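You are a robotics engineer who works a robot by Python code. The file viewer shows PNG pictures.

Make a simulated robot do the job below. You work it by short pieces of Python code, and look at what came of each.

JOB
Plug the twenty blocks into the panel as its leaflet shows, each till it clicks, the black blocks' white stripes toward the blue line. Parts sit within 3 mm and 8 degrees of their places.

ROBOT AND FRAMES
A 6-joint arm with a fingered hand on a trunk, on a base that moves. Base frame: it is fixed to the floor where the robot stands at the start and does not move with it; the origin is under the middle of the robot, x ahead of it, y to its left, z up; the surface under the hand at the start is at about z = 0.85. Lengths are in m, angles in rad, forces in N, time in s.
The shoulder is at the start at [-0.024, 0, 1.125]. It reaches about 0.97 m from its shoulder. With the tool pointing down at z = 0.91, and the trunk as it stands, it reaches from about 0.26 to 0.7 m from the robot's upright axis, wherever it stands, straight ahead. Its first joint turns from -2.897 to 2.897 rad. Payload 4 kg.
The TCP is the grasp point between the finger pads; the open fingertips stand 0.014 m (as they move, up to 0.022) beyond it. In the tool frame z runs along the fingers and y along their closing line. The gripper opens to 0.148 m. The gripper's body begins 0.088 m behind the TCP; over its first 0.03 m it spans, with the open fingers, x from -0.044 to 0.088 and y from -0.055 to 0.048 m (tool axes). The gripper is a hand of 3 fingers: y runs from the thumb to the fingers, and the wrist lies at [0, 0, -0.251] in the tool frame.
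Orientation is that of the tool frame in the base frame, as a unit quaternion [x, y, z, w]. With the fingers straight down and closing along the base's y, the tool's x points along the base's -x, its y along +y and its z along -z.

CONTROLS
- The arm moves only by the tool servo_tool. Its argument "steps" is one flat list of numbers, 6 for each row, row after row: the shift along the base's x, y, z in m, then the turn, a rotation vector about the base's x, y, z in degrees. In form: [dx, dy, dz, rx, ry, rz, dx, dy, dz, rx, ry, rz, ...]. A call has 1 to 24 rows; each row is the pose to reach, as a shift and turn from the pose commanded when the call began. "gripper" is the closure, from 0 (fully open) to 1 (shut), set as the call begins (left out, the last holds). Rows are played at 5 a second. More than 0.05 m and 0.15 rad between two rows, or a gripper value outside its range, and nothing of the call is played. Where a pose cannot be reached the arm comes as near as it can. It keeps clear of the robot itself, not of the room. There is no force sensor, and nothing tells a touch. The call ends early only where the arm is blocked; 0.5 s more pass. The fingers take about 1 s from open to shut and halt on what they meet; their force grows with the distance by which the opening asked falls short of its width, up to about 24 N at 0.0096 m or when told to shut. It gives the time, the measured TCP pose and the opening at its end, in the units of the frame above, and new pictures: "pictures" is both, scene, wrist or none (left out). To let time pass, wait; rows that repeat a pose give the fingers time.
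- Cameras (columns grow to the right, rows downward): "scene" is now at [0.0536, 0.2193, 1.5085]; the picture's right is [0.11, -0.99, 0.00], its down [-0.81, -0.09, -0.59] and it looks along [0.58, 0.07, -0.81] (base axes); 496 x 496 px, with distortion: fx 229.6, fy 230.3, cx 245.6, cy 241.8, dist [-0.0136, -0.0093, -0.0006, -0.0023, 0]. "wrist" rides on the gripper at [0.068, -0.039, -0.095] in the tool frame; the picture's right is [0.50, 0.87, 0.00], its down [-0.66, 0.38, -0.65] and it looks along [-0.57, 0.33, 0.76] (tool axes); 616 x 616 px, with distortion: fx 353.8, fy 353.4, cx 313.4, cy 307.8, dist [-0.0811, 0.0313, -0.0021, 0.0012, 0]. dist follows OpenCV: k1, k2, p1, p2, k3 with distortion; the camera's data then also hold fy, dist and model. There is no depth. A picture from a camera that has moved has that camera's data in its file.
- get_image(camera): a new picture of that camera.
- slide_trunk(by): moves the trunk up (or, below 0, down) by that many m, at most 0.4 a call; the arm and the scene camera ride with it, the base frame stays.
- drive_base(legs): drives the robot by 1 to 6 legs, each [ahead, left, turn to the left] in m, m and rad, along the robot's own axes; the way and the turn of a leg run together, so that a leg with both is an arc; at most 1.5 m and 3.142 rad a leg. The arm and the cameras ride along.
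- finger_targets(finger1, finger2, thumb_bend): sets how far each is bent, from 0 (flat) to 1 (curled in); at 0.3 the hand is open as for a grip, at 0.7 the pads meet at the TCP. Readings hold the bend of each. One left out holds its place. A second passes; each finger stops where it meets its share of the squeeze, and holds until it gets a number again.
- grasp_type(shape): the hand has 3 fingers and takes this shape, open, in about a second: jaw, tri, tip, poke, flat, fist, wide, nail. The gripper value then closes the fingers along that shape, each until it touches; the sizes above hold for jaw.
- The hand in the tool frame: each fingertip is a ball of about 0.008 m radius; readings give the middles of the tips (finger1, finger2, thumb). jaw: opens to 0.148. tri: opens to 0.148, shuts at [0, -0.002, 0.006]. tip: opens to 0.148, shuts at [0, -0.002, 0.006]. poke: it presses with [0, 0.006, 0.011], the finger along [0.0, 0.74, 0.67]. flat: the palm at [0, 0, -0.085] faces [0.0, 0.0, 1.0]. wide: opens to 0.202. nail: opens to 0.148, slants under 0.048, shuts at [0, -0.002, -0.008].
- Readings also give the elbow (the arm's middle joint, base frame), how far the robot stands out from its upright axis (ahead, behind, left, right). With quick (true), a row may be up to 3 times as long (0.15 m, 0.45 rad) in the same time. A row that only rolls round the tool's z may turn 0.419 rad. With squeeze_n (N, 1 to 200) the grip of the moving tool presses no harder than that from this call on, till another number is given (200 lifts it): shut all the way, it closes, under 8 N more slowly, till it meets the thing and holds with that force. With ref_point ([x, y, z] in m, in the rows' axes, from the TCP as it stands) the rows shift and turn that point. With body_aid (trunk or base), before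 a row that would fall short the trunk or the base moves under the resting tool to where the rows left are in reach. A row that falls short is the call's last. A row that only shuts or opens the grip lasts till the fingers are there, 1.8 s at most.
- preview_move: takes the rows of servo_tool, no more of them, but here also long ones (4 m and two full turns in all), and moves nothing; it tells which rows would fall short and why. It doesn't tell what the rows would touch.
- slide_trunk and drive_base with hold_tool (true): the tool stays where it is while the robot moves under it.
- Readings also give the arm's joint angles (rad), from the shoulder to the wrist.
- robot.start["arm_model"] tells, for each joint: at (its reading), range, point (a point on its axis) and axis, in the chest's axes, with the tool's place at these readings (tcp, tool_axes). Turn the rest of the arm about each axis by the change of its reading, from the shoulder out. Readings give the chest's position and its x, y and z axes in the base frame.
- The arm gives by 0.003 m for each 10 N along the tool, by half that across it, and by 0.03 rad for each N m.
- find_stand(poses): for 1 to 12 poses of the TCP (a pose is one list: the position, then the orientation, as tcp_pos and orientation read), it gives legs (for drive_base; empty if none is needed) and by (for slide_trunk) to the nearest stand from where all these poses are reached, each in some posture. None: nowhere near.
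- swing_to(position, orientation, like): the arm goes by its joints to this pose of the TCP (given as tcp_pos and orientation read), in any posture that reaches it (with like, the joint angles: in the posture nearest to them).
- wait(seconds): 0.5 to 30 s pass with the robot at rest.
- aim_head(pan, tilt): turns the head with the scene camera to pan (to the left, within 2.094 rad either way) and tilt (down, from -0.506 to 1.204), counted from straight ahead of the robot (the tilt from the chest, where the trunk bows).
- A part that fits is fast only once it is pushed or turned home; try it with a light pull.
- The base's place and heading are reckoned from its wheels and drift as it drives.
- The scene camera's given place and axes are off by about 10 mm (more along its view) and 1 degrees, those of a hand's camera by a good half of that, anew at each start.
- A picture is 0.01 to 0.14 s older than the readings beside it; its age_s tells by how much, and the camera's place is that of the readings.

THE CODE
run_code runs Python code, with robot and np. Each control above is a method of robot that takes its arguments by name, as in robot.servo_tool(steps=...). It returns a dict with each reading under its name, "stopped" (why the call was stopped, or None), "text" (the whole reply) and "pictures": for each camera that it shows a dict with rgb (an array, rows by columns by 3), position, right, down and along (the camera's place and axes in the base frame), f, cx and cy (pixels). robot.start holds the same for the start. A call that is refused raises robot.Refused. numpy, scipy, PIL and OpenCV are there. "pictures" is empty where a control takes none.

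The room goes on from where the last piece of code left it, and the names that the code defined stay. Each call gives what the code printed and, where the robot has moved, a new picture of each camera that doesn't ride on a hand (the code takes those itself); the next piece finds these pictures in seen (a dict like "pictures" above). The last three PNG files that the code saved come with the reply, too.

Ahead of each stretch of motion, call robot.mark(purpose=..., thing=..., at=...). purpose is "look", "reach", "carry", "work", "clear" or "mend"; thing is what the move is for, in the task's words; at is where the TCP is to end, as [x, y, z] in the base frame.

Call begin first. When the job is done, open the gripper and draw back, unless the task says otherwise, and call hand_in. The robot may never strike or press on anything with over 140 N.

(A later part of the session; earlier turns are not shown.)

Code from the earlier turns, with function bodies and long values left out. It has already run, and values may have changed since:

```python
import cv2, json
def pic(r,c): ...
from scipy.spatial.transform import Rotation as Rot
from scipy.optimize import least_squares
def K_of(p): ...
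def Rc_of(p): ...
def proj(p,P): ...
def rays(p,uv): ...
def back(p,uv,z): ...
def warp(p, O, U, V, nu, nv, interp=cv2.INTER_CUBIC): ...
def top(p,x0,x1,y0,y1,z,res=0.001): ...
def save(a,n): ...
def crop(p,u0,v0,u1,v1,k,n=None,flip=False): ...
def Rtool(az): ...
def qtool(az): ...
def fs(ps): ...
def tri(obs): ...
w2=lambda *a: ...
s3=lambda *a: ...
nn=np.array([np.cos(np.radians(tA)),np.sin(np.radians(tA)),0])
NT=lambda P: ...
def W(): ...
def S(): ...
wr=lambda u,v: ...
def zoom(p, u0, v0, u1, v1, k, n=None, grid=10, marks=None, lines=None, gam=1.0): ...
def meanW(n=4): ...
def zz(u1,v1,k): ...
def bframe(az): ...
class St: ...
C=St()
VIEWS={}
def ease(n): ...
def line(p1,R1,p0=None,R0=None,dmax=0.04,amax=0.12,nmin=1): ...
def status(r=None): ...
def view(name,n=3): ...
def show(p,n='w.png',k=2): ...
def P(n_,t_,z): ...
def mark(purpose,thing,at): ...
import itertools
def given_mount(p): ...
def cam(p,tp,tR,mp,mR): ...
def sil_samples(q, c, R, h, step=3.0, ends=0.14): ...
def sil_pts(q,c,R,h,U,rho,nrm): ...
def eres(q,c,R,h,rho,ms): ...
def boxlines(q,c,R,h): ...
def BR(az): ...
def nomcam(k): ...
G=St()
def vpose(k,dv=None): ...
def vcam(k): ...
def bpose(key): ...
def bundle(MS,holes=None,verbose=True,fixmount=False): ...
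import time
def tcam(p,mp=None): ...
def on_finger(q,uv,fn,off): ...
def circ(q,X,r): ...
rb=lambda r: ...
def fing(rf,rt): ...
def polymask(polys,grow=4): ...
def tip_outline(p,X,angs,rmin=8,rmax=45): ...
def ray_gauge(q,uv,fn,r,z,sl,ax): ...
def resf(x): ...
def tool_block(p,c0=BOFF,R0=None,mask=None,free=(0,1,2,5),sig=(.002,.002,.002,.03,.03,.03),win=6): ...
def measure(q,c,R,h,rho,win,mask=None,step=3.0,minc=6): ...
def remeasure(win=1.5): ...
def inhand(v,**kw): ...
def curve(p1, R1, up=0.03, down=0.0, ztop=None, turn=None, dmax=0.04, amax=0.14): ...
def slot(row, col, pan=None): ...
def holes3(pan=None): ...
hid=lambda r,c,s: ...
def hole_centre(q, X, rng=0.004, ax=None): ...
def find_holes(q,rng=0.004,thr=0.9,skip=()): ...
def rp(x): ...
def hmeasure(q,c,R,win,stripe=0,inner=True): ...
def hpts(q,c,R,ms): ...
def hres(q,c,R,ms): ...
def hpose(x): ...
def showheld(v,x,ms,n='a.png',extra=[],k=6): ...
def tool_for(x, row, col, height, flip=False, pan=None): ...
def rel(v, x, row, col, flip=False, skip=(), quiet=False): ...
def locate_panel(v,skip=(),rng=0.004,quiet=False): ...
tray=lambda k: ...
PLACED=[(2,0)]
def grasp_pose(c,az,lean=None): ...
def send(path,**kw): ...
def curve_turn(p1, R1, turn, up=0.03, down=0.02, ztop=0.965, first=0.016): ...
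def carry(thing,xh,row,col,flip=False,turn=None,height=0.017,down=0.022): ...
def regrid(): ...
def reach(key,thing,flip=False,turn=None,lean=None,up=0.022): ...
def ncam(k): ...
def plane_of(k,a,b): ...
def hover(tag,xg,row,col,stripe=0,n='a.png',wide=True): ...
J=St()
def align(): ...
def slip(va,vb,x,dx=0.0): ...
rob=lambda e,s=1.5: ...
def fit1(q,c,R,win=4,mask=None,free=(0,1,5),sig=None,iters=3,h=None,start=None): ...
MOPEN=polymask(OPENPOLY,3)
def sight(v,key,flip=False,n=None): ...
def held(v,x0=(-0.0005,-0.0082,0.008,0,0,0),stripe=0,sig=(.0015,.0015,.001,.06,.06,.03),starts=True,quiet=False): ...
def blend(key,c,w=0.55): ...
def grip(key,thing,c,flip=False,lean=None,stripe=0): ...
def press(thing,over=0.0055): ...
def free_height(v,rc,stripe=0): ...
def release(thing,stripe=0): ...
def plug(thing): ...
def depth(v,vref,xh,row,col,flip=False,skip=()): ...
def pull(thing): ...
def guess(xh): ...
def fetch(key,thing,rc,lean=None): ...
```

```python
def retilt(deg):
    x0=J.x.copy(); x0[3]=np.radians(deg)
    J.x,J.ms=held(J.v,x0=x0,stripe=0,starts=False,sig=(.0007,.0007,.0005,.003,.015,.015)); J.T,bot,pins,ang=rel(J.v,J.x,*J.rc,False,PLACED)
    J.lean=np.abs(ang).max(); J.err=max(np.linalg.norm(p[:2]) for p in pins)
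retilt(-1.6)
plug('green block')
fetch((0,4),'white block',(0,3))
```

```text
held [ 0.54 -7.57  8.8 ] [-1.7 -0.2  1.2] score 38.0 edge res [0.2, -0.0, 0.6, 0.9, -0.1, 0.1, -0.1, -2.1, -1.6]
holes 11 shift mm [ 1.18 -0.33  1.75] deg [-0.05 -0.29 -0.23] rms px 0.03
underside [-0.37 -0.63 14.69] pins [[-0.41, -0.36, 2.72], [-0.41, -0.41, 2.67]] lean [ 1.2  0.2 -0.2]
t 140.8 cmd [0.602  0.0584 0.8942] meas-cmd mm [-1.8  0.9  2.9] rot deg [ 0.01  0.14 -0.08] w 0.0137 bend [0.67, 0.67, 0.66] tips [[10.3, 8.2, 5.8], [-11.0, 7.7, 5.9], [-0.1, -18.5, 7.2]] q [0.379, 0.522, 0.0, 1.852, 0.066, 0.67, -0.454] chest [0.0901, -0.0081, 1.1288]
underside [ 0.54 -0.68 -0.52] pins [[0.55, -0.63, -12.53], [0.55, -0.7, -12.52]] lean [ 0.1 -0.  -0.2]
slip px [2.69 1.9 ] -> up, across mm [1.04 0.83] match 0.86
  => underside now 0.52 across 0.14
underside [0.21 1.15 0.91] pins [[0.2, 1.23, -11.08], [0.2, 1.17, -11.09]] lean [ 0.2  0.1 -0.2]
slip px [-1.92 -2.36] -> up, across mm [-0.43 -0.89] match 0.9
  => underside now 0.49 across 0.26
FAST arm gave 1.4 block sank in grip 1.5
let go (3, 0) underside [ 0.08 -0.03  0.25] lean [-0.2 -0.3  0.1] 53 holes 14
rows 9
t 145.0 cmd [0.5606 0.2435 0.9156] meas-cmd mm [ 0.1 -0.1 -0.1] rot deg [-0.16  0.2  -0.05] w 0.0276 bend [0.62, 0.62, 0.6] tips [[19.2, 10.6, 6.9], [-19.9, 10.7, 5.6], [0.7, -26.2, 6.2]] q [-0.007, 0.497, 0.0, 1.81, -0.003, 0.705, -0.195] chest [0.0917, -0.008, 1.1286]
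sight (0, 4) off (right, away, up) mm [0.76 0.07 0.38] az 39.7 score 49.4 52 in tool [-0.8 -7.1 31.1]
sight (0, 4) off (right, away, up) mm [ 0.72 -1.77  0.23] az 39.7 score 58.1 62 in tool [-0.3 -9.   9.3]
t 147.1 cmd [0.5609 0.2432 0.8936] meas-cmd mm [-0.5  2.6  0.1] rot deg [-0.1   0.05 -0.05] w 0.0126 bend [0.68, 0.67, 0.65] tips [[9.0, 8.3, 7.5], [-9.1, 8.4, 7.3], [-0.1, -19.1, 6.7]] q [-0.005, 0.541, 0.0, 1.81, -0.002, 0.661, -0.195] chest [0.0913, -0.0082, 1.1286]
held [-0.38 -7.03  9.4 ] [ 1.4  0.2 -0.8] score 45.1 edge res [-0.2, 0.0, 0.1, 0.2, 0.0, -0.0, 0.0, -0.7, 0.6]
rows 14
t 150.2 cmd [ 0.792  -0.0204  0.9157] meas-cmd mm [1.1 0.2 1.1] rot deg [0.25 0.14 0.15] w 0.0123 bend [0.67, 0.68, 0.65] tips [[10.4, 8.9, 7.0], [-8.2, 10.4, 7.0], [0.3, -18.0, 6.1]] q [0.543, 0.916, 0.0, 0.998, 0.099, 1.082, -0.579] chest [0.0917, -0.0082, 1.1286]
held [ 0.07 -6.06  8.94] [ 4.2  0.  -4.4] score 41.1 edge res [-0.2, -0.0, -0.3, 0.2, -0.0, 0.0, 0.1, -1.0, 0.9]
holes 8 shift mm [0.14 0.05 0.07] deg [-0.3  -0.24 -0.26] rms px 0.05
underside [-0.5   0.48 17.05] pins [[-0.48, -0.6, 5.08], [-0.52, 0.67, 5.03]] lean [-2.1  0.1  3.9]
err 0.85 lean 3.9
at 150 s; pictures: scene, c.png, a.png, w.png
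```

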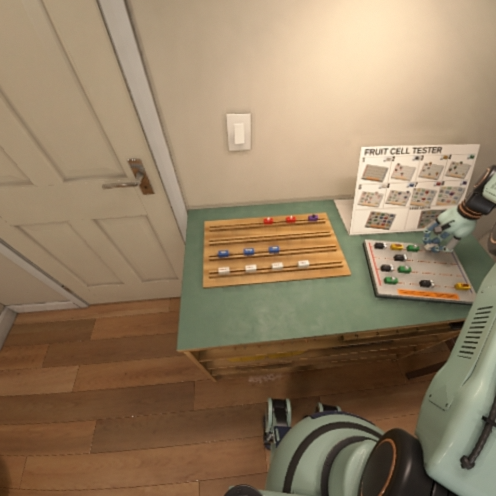

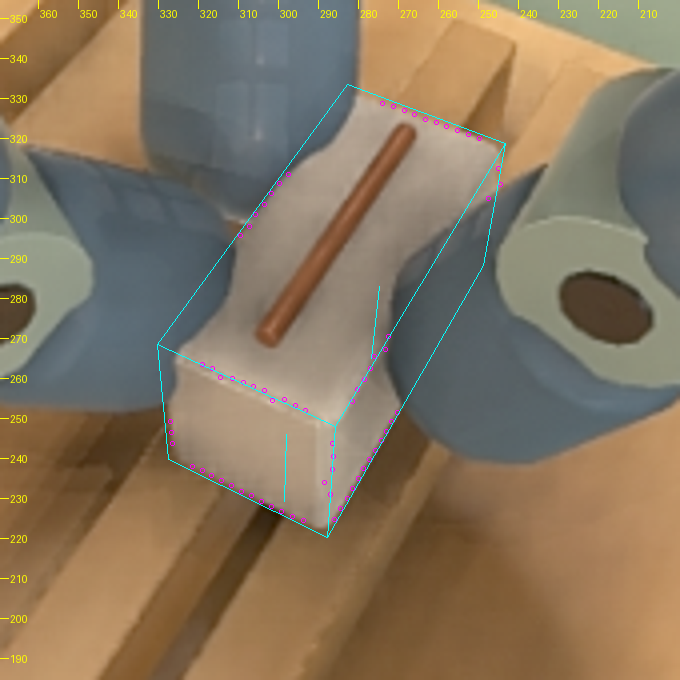

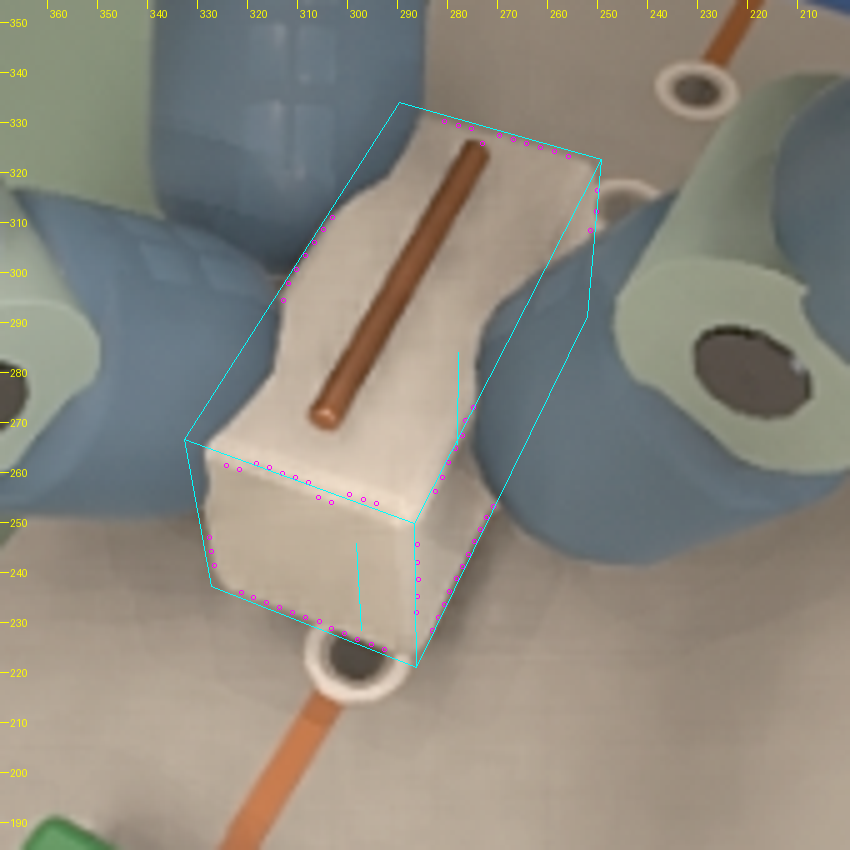

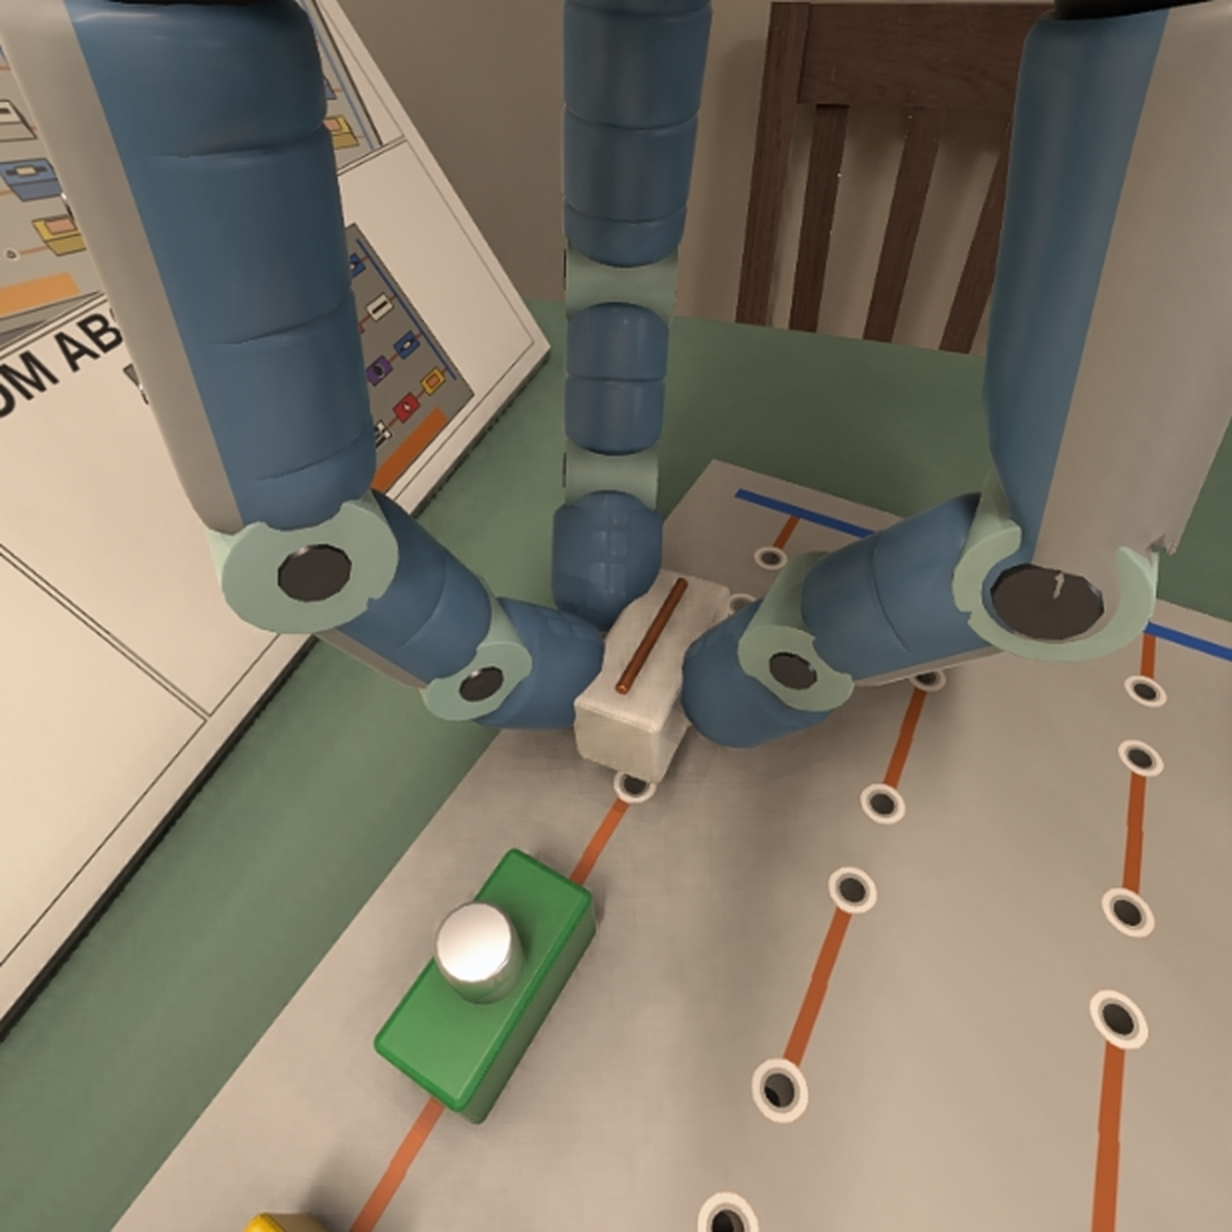

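```python
def blend(key,c,w=0.4): return tray(key)+(c-tray(key))*[w,w,0]-0.0003*nn
plug('white block')
fetch((0,3),'white block',(1,4))
```

```text
t 152.0 cmd [ 0.7915 -0.0218  0.8933] meas-cmd mm [2.5 2.4 2.9] rot deg [ 0.11 -0.22 -0.07] w 0.0141 bend [0.68, 0.69, 0.65] tips [[10.8, 6.4, 6.1], [-5.6, 7.5, 6.0], [-0.2, -20.1, 7.5]] q [0.546, 0.915, 0.0, 1.068, 0.122, 0.979, -0.532] chest [0.0914, -0.0081, 1.1286]
underside [-0.53  1.78 -2.63] pins [[-0.49, 1.85, -14.66], [-0.49, 1.81, -14.59]] lean [ 0.2 -0.2 -0.1]
slip px [-5.82  6.02] -> up, across mm [ 3.36 -1.95] match 0.92
  => underside now 0.73 across -0.16
underside [-0.46  1.68 -2.12] pins [[-0.44, 1.74, -14.13], [-0.44, 1.68, -14.11]] lean [ 0.1 -0.1 -0.2]
slip px [-5.05  4.16] -> up, across mm [ 2.38 -1.68] match 0.92
  => underside now 0.25 across 0.0
FAST arm gave 2.8 block sank in grip 1.0
let go (0, 3) underside [-0.   -0.02  0.31] lean [-0.3 -0.  -0. ] 57 holes 4
rows 15
t 157.4 cmd [0.5066 0.3087 0.9156] meas-cmd mm [-0.4  2.6  0.3] rot deg [ 0.    0.   -0.05] w 0.0285 bend [0.62, 0.62, 0.6] tips [[20.1, 12.0, 5.4], [-18.7, 12.0, 5.6], [0.6, -27.8, 5.9]] q [-0.182, 0.482, 0.0, 1.843, -0.04, 0.686, 0.01] chest [0.0934, -0.008, 1.1292]
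sight (0, 3) off (right, away, up) mm [ 1.35 -1.16  0.04] az 39.7 score 48.0 51 in tool [-1.4 -8.4 31.5]
sight (0, 3) off (right, away, up) mm [ 0.77 -1.37  0.63] az 39.7 score 51.1 61 in tool [-0.2 -7.8  8.9]
t 159.5 cmd [0.5063 0.3078 0.8936] meas-cmd mm [0.9 1.7 0.2] rot deg [ 0.    0.   -0.05] w 0.014 bend [0.66, 0.66, 0.65] tips [[11.0, 8.9, 8.5], [-11.4, 8.5, 8.4], [0.7, -17.5, 6.3]] q [-0.178, 0.524, 0.0, 1.85, -0.042, 0.637, 0.007] chest [0.0933, -0.0081, 1.1292]
held [-0.16 -6.38  8.81] [ 3.2 -0.5 -0.4] score 44.2 edge res [-0.1, 0.1, 0.2, 0.2, -0.0, -0.0, -1.6, -0.9, -0.3]
rows 17
t 163.4 cmd [ 0.7785 -0.0893  0.9152] meas-cmd mm [0.8 2.3 1.4] rot deg [ 0.05  0.06 -0.1 ] w 0.0139 bend [0.65, 0.65, 0.65] tips [[10.4, 9.7, 8.0], [-11.2, 9.5, 8.8], [0.1, -16.6, 5.4]] q [0.656, 0.888, 0.0, 1.077, 0.152, 1.026, -0.726] chest [0.0933, -0.008, 1.1292]
held [ 0.05 -5.05  8.51] [ 6.9 -0.1 -1. ] score 45.6 edge res [-0.1, 0.0, -0.1, 0.2, -0.0, 0.0, -0.3, -0.7, 1.4]
holes 5 shift mm [-0.47 -2.39  0.23] deg [-0.12 -0.01 -0.07] rms px 0.03
underside [-2.16  2.45 16.78] pins [[-2.25, 1.72, 4.88], [-2.26, 1.95, 4.72]] lean [-2.9  0.5  0.7]
err 2.98 lean 2.9
at 163 s; pictures: scene, c.png, a.png, w.png
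```

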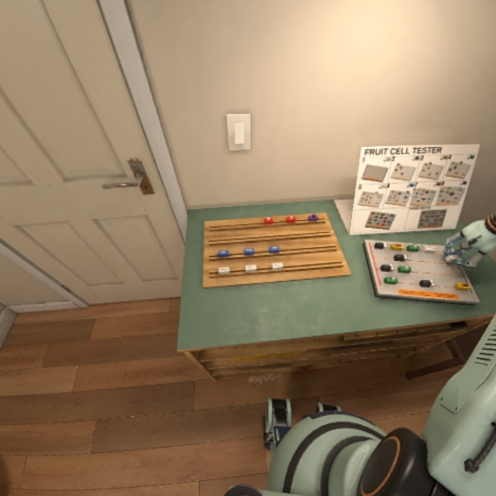

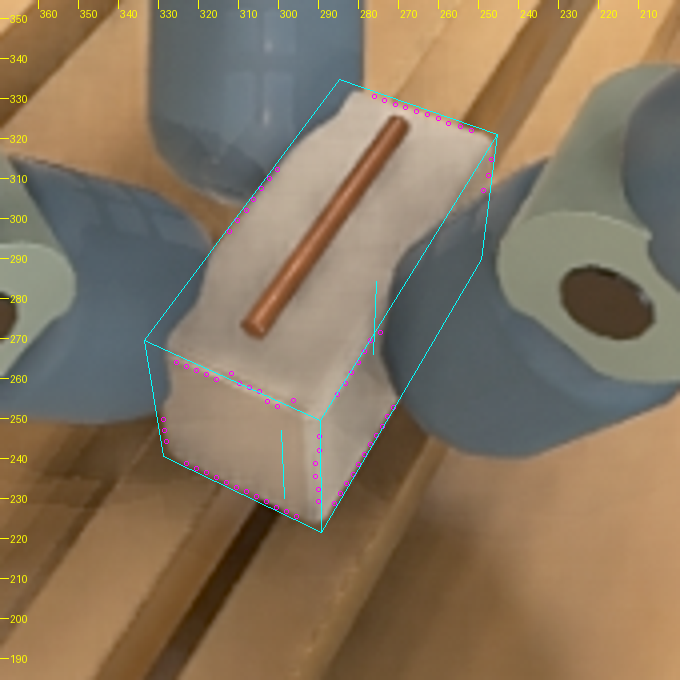

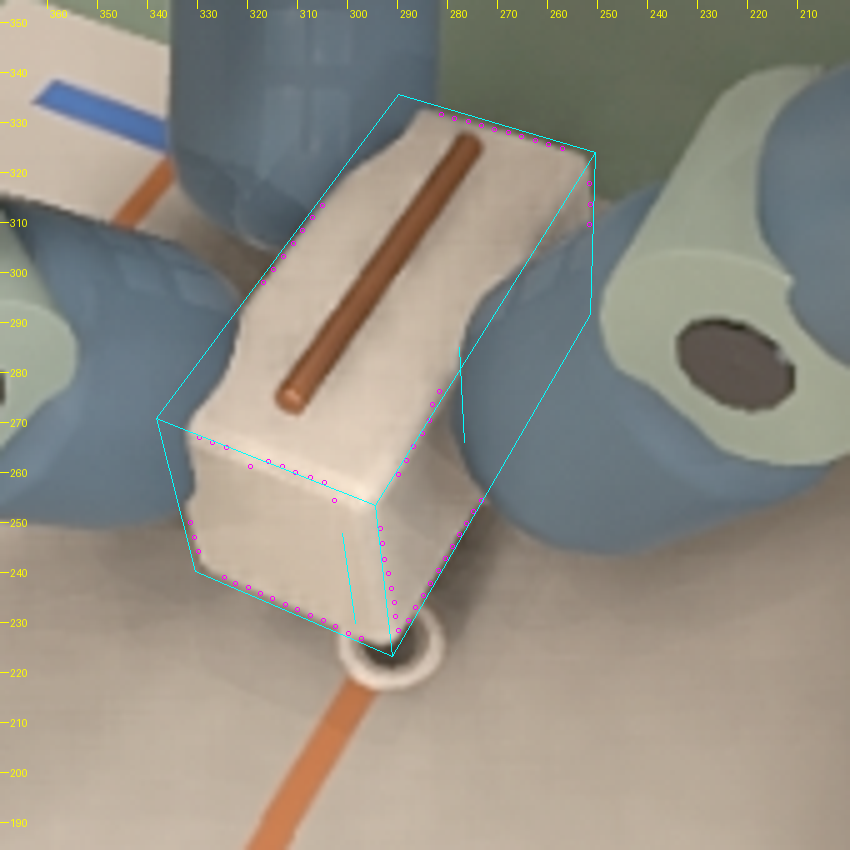

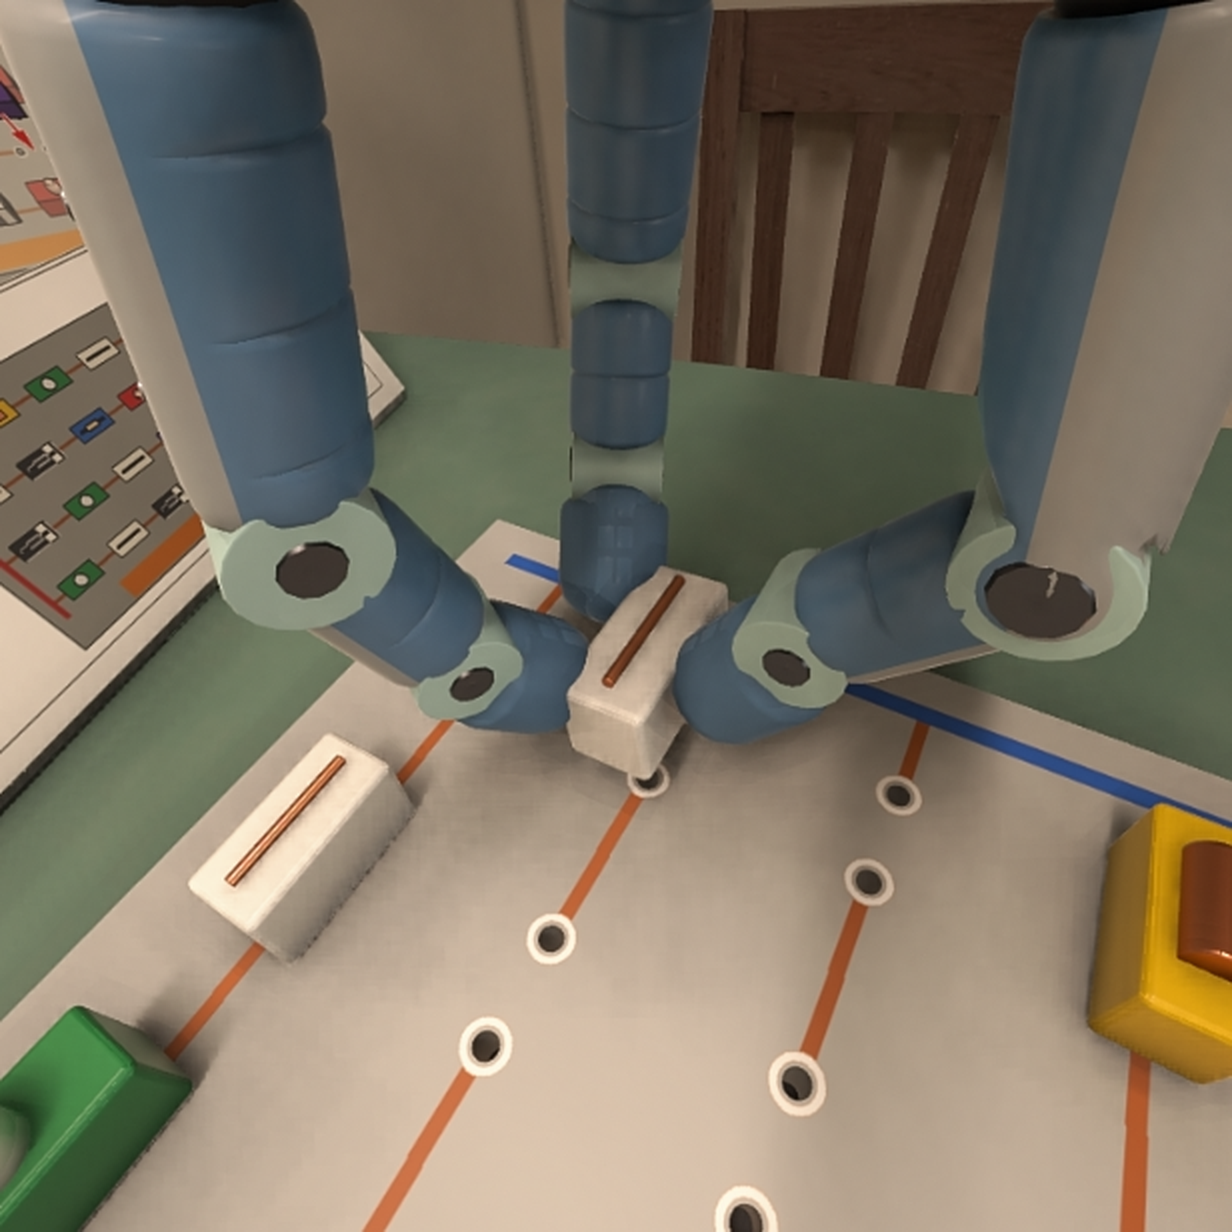

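```python
LAY=['kygwb','wkbrw','kgwpb','gwkry']
CLOSEDPOLY=[[(0,0),(350,0),(385,490),(510,595),(600,610),(600,740),(470,740),(410,700),(310,640),(215,600),(0,200)],
 [(560,0),(718,0),(690,560),(765,590),(765,640),(665,800),(565,760),(550,560)],
 [(980,0),(1232,0),(1232,670),(1040,670),(880,700),(830,745),(740,760),(680,700),(790,545),(970,490)]]
MHAND=polymask(CLOSEDPOLY,4)|MOPEN
KNOB={'g':0.013,'r':0.013,'p':0.007,'y':0.006,'k':0.005,'b':0.005,'w':0.002}
def block_marks(q,rcs,win):
    B=BR(G.pan[3]); out=[]; cs={rc:slot(*rc)+[0,0,G.h[2]+0.0003] for rc in PLACED}
    order=sorted(PLACED,key=lambda rc:np.linalg.norm(cs[rc]-q['position'])); m=MHAND.astype(np.uint8).copy()
    cor=np.array(list(itertools.product((-1,1),repeat=3)))
    for rc in order:
        c=cs[rc]; uv=proj(q,c+(cor*G.h)@B.T)
        if uv.min()<-500 or not((uv>0)&(uv<616)).all(1).any(): continue
        col=LAY[rc[0]][rc[1]]; kn=np.array([0.006 if col in'grp' else 0.012,0.006 if col in'grpy' else 0.003,KNOB[col]/2])
        ku=proj(q,c+[0,0,G.h[2]+kn[2]]+(cor*kn)@B.T); cv2.fillConvexPoly(m,cv2.convexHull(ku.round().astype(np.int32)),1)
        if rc in rcs:
            G.stripe=1 if col=='k' else 0; ms=measure(q,c,B,G.h-G.rho,G.rho,win,m>0,step=4,minc=8); G.stripe=0
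            if len(ms['U'])>3: out.append((c,ms))
        hu=proj(q,c+(cor*(G.h+0.001))@B.T); cv2.fillConvexPoly(m,cv2.convexHull(hu.round().astype(np.int32)),1)
    return out
def locate_panel(v,skip=(),rng=0.004,quiet=False,useholes=True,blocks=None):
    c0=v['cmd'][0]; sig=np.array([.002,.002,.004]+[.005]*3); B=BR(G.pan[3])
    ap=lambda d,X:(X-c0)@Rot.from_rotvec(d[3:]).as_matrix().T+c0+d[:3]
    imf=cv2.GaussianBlur(v['rgb'].astype(np.float32),(0,0),0.6)
    def moved(d):
        Ri=Rot.from_rotvec(d[3:]).as_matrix().T; q=cam(v,Ri@(-d[:3])+c0,Ri@v['cmd'][1],G.mp,G.mR); q['imf']=imf; return q
    zm=np.clip(v['cmd'][0][2]-v['r']['tcp_pos'][2],-0.01,0.005); d=np.array([0,0,zm*0.8,0,0,0]); idx=np.zeros(0,int); uv=np.zeros((0,2))
    rcs=[rc for rc in (PLACED if blocks is None else blocks) if np.linalg.norm(slot(*rc)[:2]-c0[:2])>0.025]
    def solve(d,bm):
        H=holes3()[idx]
        def res(d):
            q=moved(d); e=[rob(((proj(q,H)-uv)/0.2).ravel(),2)] if len(idx) else []
            e+=[rob(eres(q,c,B,G.h-G.rho,G.rho,ms)/0.5)*np.minimum(1,ms['g']/15)*0.4 for c,ms in bm]
            return np.concatenate(e+[d/sig])
        return least_squares(res,d,x_scale=sig,max_nfev=20).x
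    if useholes:
        for rg in(rng,0.003):
            idx,uv,ss=find_holes(moved(d),rg,0.88,skip)
            if len(idx): d=solve(d,[])
    def score(d):
        q=moved(d); bm=block_marks(q,rcs,2); e=[(np.minimum(1,ms['g']/15)*np.exp(-0.5*(eres(q,c,B,G.h-G.rho,G.rho,ms)/0.6)**2)).sum() for c,ms in bm]; return sum(e),sum(len(ms['U']) for _,ms in bm)
    nb=(0,0)
    if len(idx)<7 and rcs:
        starts=[np.zeros(6)] if len(idx)>=3 else [np.array([a,b,0,0,0,0]) for a in(0,-.002,.002) for b in(0,-.002,.002)]
        best=None
        for s in starts:
            e=d+s
            for win in((4,2.5,2) if len(idx)<3 else (2.5,2)): e=solve(e,block_marks(moved(e),rcs,win))
            sc=score(e)
            if best is None or sc[0]>best[0][0]: best=(sc,e)
        nb,d=best
    v['holes']=(idx,uv); v['pd']=d
    if not quiet or len(idx)<3: print('holes',len(idx),'edges %.0f/%d'%nb,'shift mm',(d[:3]*1e3).round(2),'deg',np.degrees(d[3:]).round(2))
    return lambda X:ap(d,X),Rot.from_rotvec(d[3:]).as_matrix()
t=time.time()
for k,n_,rc in(('a14',10,(1,4)),('a03',9,(0,3)),('a30',8,(3,0)),('a21',7,(2,1)),('d21',7,(2,1))):
    f1,_=locate_panel(VIEWS[k],PLACED[:n_],blocks=[]); f2,_=locate_panel(VIEWS[k],useholes=False,blocks=PLACED[:n_]); print(k,'difference at the place mm',((f2(slot(*rc))-f1(slot(*rc)))*1e3).round(2))
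print(time.time()-t)
```

```text
holes 5 edges 0/0 shift mm [-0.47 -2.39  0.23] deg [-0.11 -0.01 -0.07]
holes 0 edges 69/115 shift mm [-0.03 -2.07 -0.2 ] deg [-0.1  -0.02  0.06]
a14 difference at the place mm [ 0.45  0.32 -0.43]
holes 8 edges 0/0 shift mm [0.15 0.05 0.09] deg [-0.29 -0.23 -0.26]
holes 0 edges 40/47 shift mm [-0.1   0.12  0.91] deg [ 0.08  0.   -0.13]
a03 difference at the place mm [-0.38  0.28  0.82]
holes 11 edges 0/0 shift mm [ 1.18 -0.33  1.76] deg [-0.06 -0.28 -0.23]
holes 0 edges 68/73 shift mm [ 1.04 -0.43  2.16] deg [ 0.06 -0.19 -0.18]
a30 difference at the place mm [-0.19 -0.04  0.41]
holes 14 edges 0/0 shift mm [0.97 1.35 0.22] deg [-0.14 -0.23 -0.03]
holes 0 edges 95/100 shift mm [0.78 1.37 0.7 ] deg [-0.11 -0.13  0.02]
a21 difference at the place mm [-0.25  0.03  0.49]
holes 15 edges 0/0 shift mm [-0.12 -0.37 -4.05] deg [ 0.12  0.17 -0.15]
holes 0 edges 85/97 shift mm [-0.19 -0.28 -3.71] deg [-0.36  0.34 -0.09]
d21 difference at the place mm [-0.1  -0.03  0.4 ]
9.336765766143799
at 163 s; pictures: none, as the robot has not moved
```

```python
import types
_src=block_marks
def block_marks(q,rcs,win):
    B=BR(G.pan[3]); out=[]; cs={rc:slot(*rc)+[0,0,G.h[2]+0.0006] for rc in PLACED}
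    order=sorted(PLACED,key=lambda rc:np.linalg.norm(cs[rc]-q['position'])); m=MHAND.astype(np.uint8).copy()
    cor=np.array(list(itertools.product((-1,1),repeat=3)))
    for rc in order:
        c=cs[rc]; uv=proj(q,c+(cor*G.h)@B.T)
        if uv.min()<-500 or not((uv>0)&(uv<616)).all(1).any(): continue
        col=LAY[rc[0]][rc[1]]; kn=np.array([0.006 if col in'grp' else 0.012,0.006 if col in'grpy' else 0.003,KNOB[col]/2])
        ku=proj(q,c+[0,0,G.h[2]+kn[2]]+(cor*kn)@B.T); cv2.fillConvexPoly(m,cv2.convexHull(ku.round().astype(np.int32)),1)
        if rc in rcs:
            G.stripe=1 if col=='k' else 0; ms=measure(q,c,B,G.h-G.rho,G.rho,win,m>0,step=4,minc=8); G.stripe=0
            if len(ms['U'])>3: out.append((c,ms))
        hu=proj(q,c+(cor*(G.h+0.001))@B.T); cv2.fillConvexPoly(m,cv2.convexHull(hu.round().astype(np.int32)),1)
    return out
def plug(thing):
    if J.err>0.0019:
        mark('carry',thing,J.T(0)[0]); align(); print('aligned: err',round(J.err*1e3,2)); assert J.err<0.0015
    ok=press(thing) and pull(thing)
    if not ok: raise RuntimeError('not fast')
    release(thing,J.stripe)
plug('white block')
fetch((0,2),'white block',(2,2))
```

```text
held [ 0.04 -5.03  8.53] [ 7.3 -0.2 -0.7] score 47.7 edge res [-0.1, 0.0, -0.1, 0.1, 0.0, -0.0, -0.1, -1.0, 0.3]
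holes 5 edges 47/107 shift mm [ 0.31 -2.24  0.96] deg [-0.1  -0.07  0.08]
underside [-0.24 -0.8  13.46] pins [[-0.23, -0.83, 1.45], [-0.23, -0.96, 1.47]] lean [-0.4 -0.  -0.4]
aligned: err 0.99
t 165.9 cmd [ 0.7772 -0.0926  0.894 ] meas-cmd mm [2.9 3.  1.6] rot deg [-0.2  -0.29 -0.12] w 0.0158 bend [0.66, 0.67, 0.65] tips [[11.9, 7.7, 8.8], [-10.1, 7.8, 7.7], [0.5, -19.2, 7.4]] q [0.67, 0.874, 0.0, 1.169, 0.208, 0.897, -0.778] chest [0.0938, -0.0075, 1.1293]
underside [ 1.13  2.12 -1.71] pins [[1.15, 2.14, -13.72], [1.15, 2.16, -13.7]] lean [ 0.1 -0.1  0.1]
slip px [-3.83  0.49] -> up, across mm [ 2.33 -2.24] match 0.93
  => underside now 0.63 across -0.12
underside [ 0.88  1.61 -0.2 ] pins [[0.89, 1.61, -12.2], [0.89, 1.64, -12.19]] lean [ 0.1 -0.   0.1]
slip px [-3.21 -2.01] -> up, across mm [ 0.65 -1.74] match 0.95
  => underside now 0.45 across -0.13
FAST arm gave 1.6 block sank in grip 1.7
let go (1, 4) underside [-0.   -0.07  0.47] lean [-0.3  0.3 -0.1] 43 holes 5
rows 18
t 171.9 cmd [0.4525 0.3739 0.9156] meas-cmd mm [-0.   2.5 -1.4] rot deg [ 0.05 -0.15 -0.31] w 0.0277 bend [0.62, 0.62, 0.61] tips [[20.1, 11.4, 6.7], [-19.8, 12.2, 7.6], [0.2, -26.3, 5.3]] q [-0.354, 0.497, 0.0, 1.829, -0.075, 0.689, 0.211] chest [0.0913, -0.0087, 1.1307]
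sight (0, 2) off (right, away, up) mm [ 1.02 -1.46  0.51] az 39.7 score 45.8 50 in tool [-1.  -8.7 31. ]
sight (0, 2) off (right, away, up) mm [-0.26 -0.83  0.97] az 39.8 score 45.2 58 in tool [ 0.7 -7.1  8.5]
t 174.1 cmd [0.4521 0.373  0.8936] meas-cmd mm [ 1.8  1.4 -1. ] rot deg [ 0.16 -0.2  -0.31] w 0.0114 bend [0.69, 0.69, 0.64] tips [[7.3, 7.0, 6.6], [-7.0, 7.1, 5.4], [-0.3, -18.6, 5.7]] q [-0.349, 0.536, 0.0, 1.84, -0.079, 0.639, 0.209] chest [0.0913, -0.0087, 1.1307]
held [ 0.64 -6.96  7.51] [ 1.7 -0.9 -0.4] score 43.6 edge res [0.1, -0.1, 0.1, 0.3, -0.1, 0.0, 0.1, -0.2, -1.5]
rows 16
t 177.7 cmd [ 0.6898 -0.0159  0.9138] meas-cmd mm [-1.1  3.4  0.6] rot deg [-0.26  0.14  0.14] w 0.0113 bend [0.69, 0.69, 0.64] tips [[7.2, 7.2, 6.3], [-8.6, 5.9, 5.1], [0.1, -17.8, 5.5]] q [0.545, 0.646, 0.0, 1.559, 0.14, 0.801, -0.642] chest [0.0913, -0.0087, 1.1307]
held [ 0.69 -6.73  7.31] [ 1.9 -1.  -0.4] score 42.5 edge res [0.2, -0.0, 0.1, 0.1, 0.0, 0.0, -0.1, -0.1, 1.0]
holes 6 edges 123/185 shift mm [ 1.52 -1.69  1.04] deg [ 0.01 -0.12 -0.31]
underside [-2.21 -0.28 15.79] pins [[-2.18, -0.26, 3.77], [-2.18, -0.15, 3.81]] lean [ 0.3 -0.1  0.3]
err 2.2 lean 0.3
at 178 s; pictures: scene, c.png, a.png, w.png
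```

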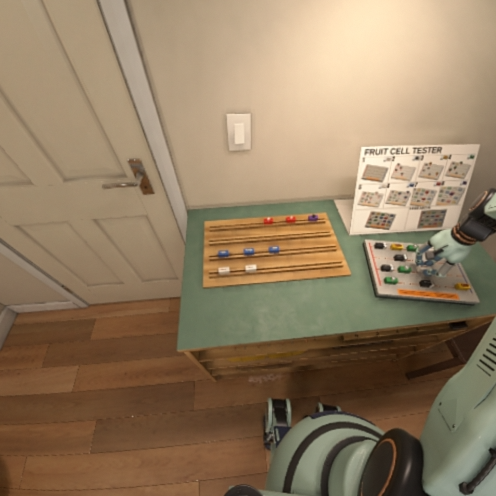

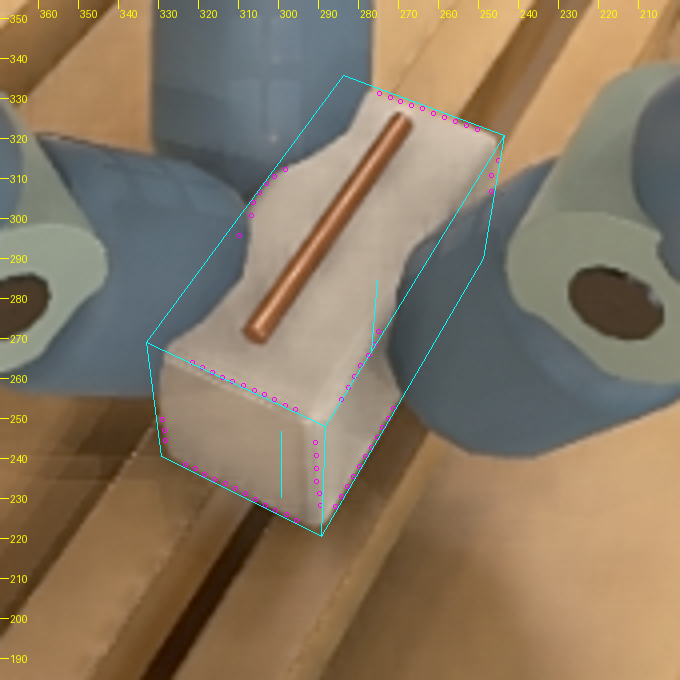

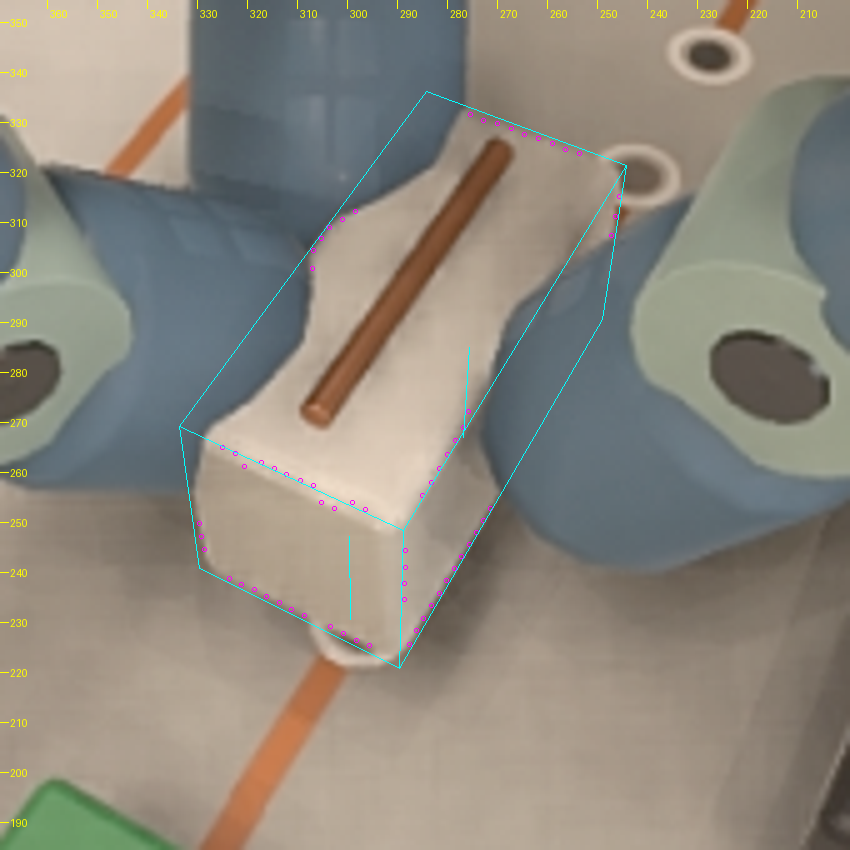

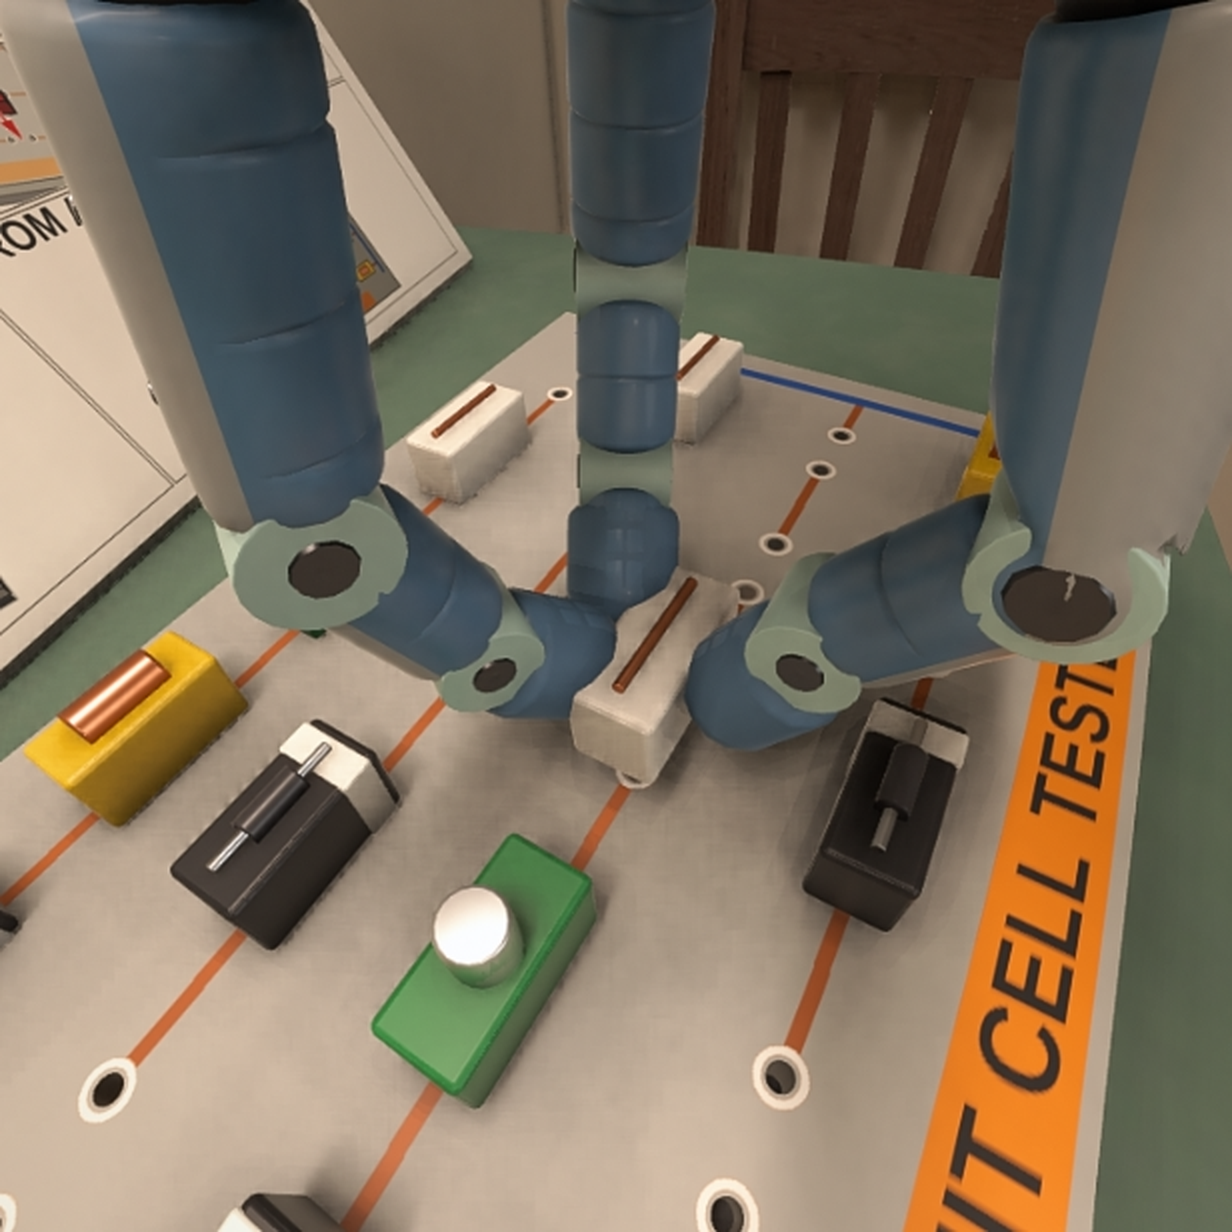

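```python
plug('white block')
fetch((0,1),'white block',(3,1))
```

```text
held [ 0.7  -6.75  7.31] [ 1.9 -1.2 -0.3] score 44.5 edge res [0.2, 0.0, -0.0, 0.1, -0.0, 0.0, -0.0, -0.3, 1.0]
holes 6 edges 133/200 shift mm [ 0.01 -1.7   0.58] deg [-0.01  0.19 -0.16]
underside [ 0.75  1.4  14.63] pins [[0.82, 1.5, 2.57], [0.82, 1.42, 2.68]] lean [ 0.3 -0.3 -0.3]
aligned: err 1.71
Traceback (most recent call last):
  File "code67", line 2, in <module>
    plug('white block')
    ~~~~^^^^^^^^^^^^^^^
  File "code66", line 20, in plug
    mark('carry',thing,J.T(0)[0]); align(); print('aligned: err',round(J.err*1e3,2)); assert J.err<0.0015
                                                                                             ^^^^^^^^^^^^
AssertionError
at 178 s; pictures: scene, a.png
```

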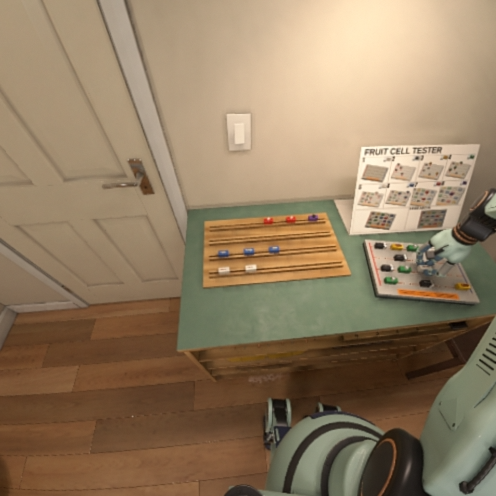

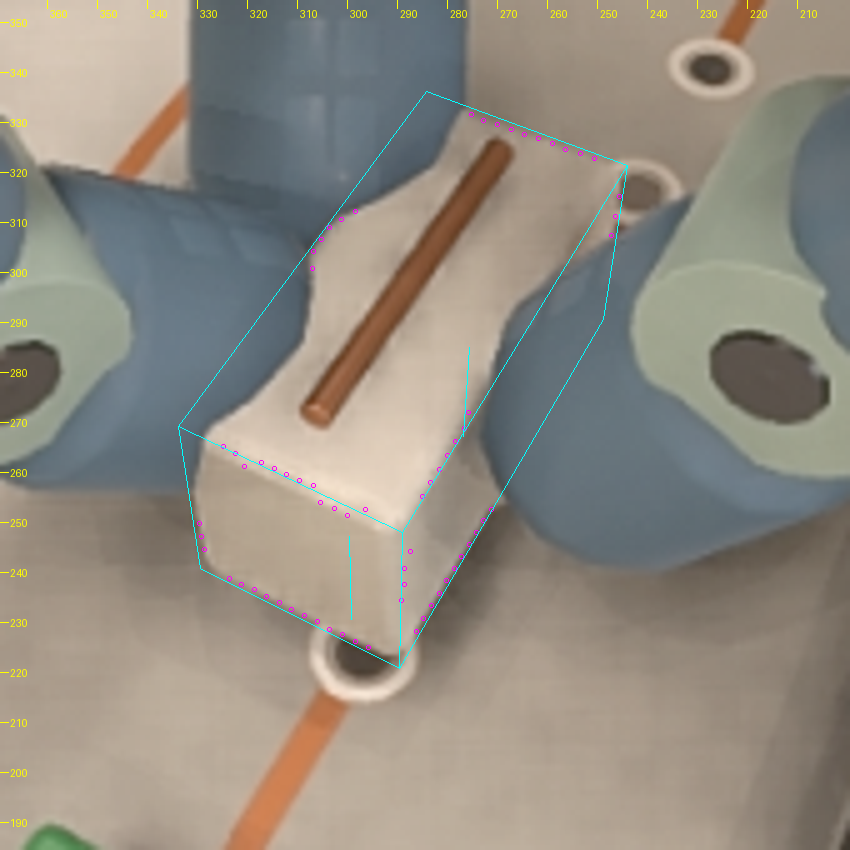

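```python
def mix(Ta,Tb,w): return lambda h:(Tb(h)[0]*w+Ta(h)[0]*(1-w),Tb(h)[1])
Ta,_,_,_=rel(VIEWS['a22'],J.x,2,2,False,PLACED); J.T=mix(Ta,J.T,0.72)
def finish(thing):
    ok=press(thing) and pull(thing)
    if not ok: raise RuntimeError('not fast')
    release(thing,J.stripe)
def plug(thing):
    if J.err>0.0023:
        mark('carry',thing,J.T(0)[0]); Ta=J.T; align(); print('aligned: err',round(J.err*1e3,2)); assert J.err<0.002; J.T=mix(Ta,J.T,0.72)
    finish(thing)
finish('white block')
fetch((0,1),'white block',(3,1))
```

```text
holes 6 edges 123/185 shift mm [ 1.52 -1.69  1.04] deg [ 0.01 -0.12 -0.31]
underside [-2.19 -0.3  15.79] pins [[-2.12, -0.27, 3.74], [-2.12, -0.18, 3.85]] lean [ 0.3 -0.3  0.3]
t 180.2 cmd [ 0.6901 -0.0177  0.8921] meas-cmd mm [-0.8  0.4  3.1] rot deg [-0.26 -0.   -0.27] w 0.0139 bend [0.68, 0.68, 0.65] tips [[9.4, 8.2, 5.6], [-9.8, 8.1, 5.9], [-0.4, -20.1, 6.7]] q [0.546, 0.688, 0.0, 1.541, 0.143, 0.791, -0.639] chest [0.0909, -0.0087, 1.1307]
underside [ 0.31  0.06 -2.33] pins [[0.3, 0.07, -14.32], [0.29, -0.02, -14.34]] lean [-0.2  0.1 -0.3]
slip px [-1.14  4.61] -> up, across mm [ 3.03 -0.53] match 0.89
  => underside now 0.7 across -0.47
underside [ 0.19 -0.27 -0.4 ] pins [[0.17, -0.31, -12.39], [0.17, -0.39, -12.42]] lean [-0.4  0.1 -0.3]
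slip px [-0.11  0.83] -> up, across mm [ 0.7  -0.12] match 0.91
  => underside now 0.3 across -0.39
FAST arm gave 1.3 block sank in grip 2.3
let go (2, 2) underside [-0.14 -0.12  0.62] lean [-0.4  0.2 -0.7] 56 holes 7
rows 18
t 186.1 cmd [0.3985 0.4391 0.9156] meas-cmd mm [ 0.9 -0.3 -2.7] rot deg [ 0.15  0.05 -0.2 ] w 0.0275 bend [0.62, 0.62, 0.61] tips [[18.7, 11.1, 6.7], [-20.0, 10.8, 6.7], [-0.4, -26.1, 6.6]] q [-0.513, 0.543, 0.0, 1.758, -0.096, 0.726, 0.382] chest [0.0913, -0.0088, 1.1307]
sight (0, 1) off (right, away, up) mm [-0.87 -0.88  0.9 ] az 39.7 score 44.4 52 in tool [ 0.9 -8.1 30.6]
sight (0, 1) off (right, away, up) mm [-0.35 -1.32  0.39] az 39.8 score 55.8 61 in tool [ 0.  -7.9  9.1]
t 188.3 cmd [0.3978 0.439  0.8936] meas-cmd mm [ 1.   2.  -0.6] rot deg [ 0.05  0.1  -0.2 ] w 0.0131 bend [0.68, 0.67, 0.65] tips [[8.8, 7.1, 5.7], [-10.1, 6.8, 6.6], [0.0, -18.4, 6.2]] q [-0.513, 0.581, 0.0, 1.761, -0.101, 0.684, 0.387] chest [0.0913, -0.0087, 1.1307]
held [ 0.23 -7.24  9.03] [-0.8  0.  -0.7] score 46.9 edge res [-0.1, -0.0, 0.0, 0.1, -0.0, -0.0, 0.1, -0.4, 1.4]
rows 17
t 192.1 cmd [0.6259 0.0113 0.915 ] meas-cmd mm [-1.1  2.6  1.1] rot deg [-0.04 -0.25  0.  ] w 0.013 bend [0.68, 0.67, 0.65] tips [[8.8, 7.1, 5.7], [-10.1, 6.8, 6.6], [0.0, -18.4, 6.2]] q [0.482, 0.52, 0.0, 1.794, 0.093, 0.709, -0.543] chest [0.0913, -0.0087, 1.1307]
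held [ 0.4  -7.31  8.59] [-2.1  1.1  0. ] score 47.5 edge res [-0.0, -0.0, -0.1, 0.1, -0.0, 0.0, 0.2, -0.1, -0.5]
holes 12 edges 0/0 shift mm [ 0.41 -1.6  -0.16] deg [-0.05  0.11 -0.13]
underside [-1.92  0.69 17.19] pins [[-2.14, 1.24, 5.38], [-2.14, 1.04, 5.03]] lean [ 2.2  1.1 -0.6]
err 2.47 lean 2.2
at 192 s; pictures: scene, c.png, a.png, w.png
```

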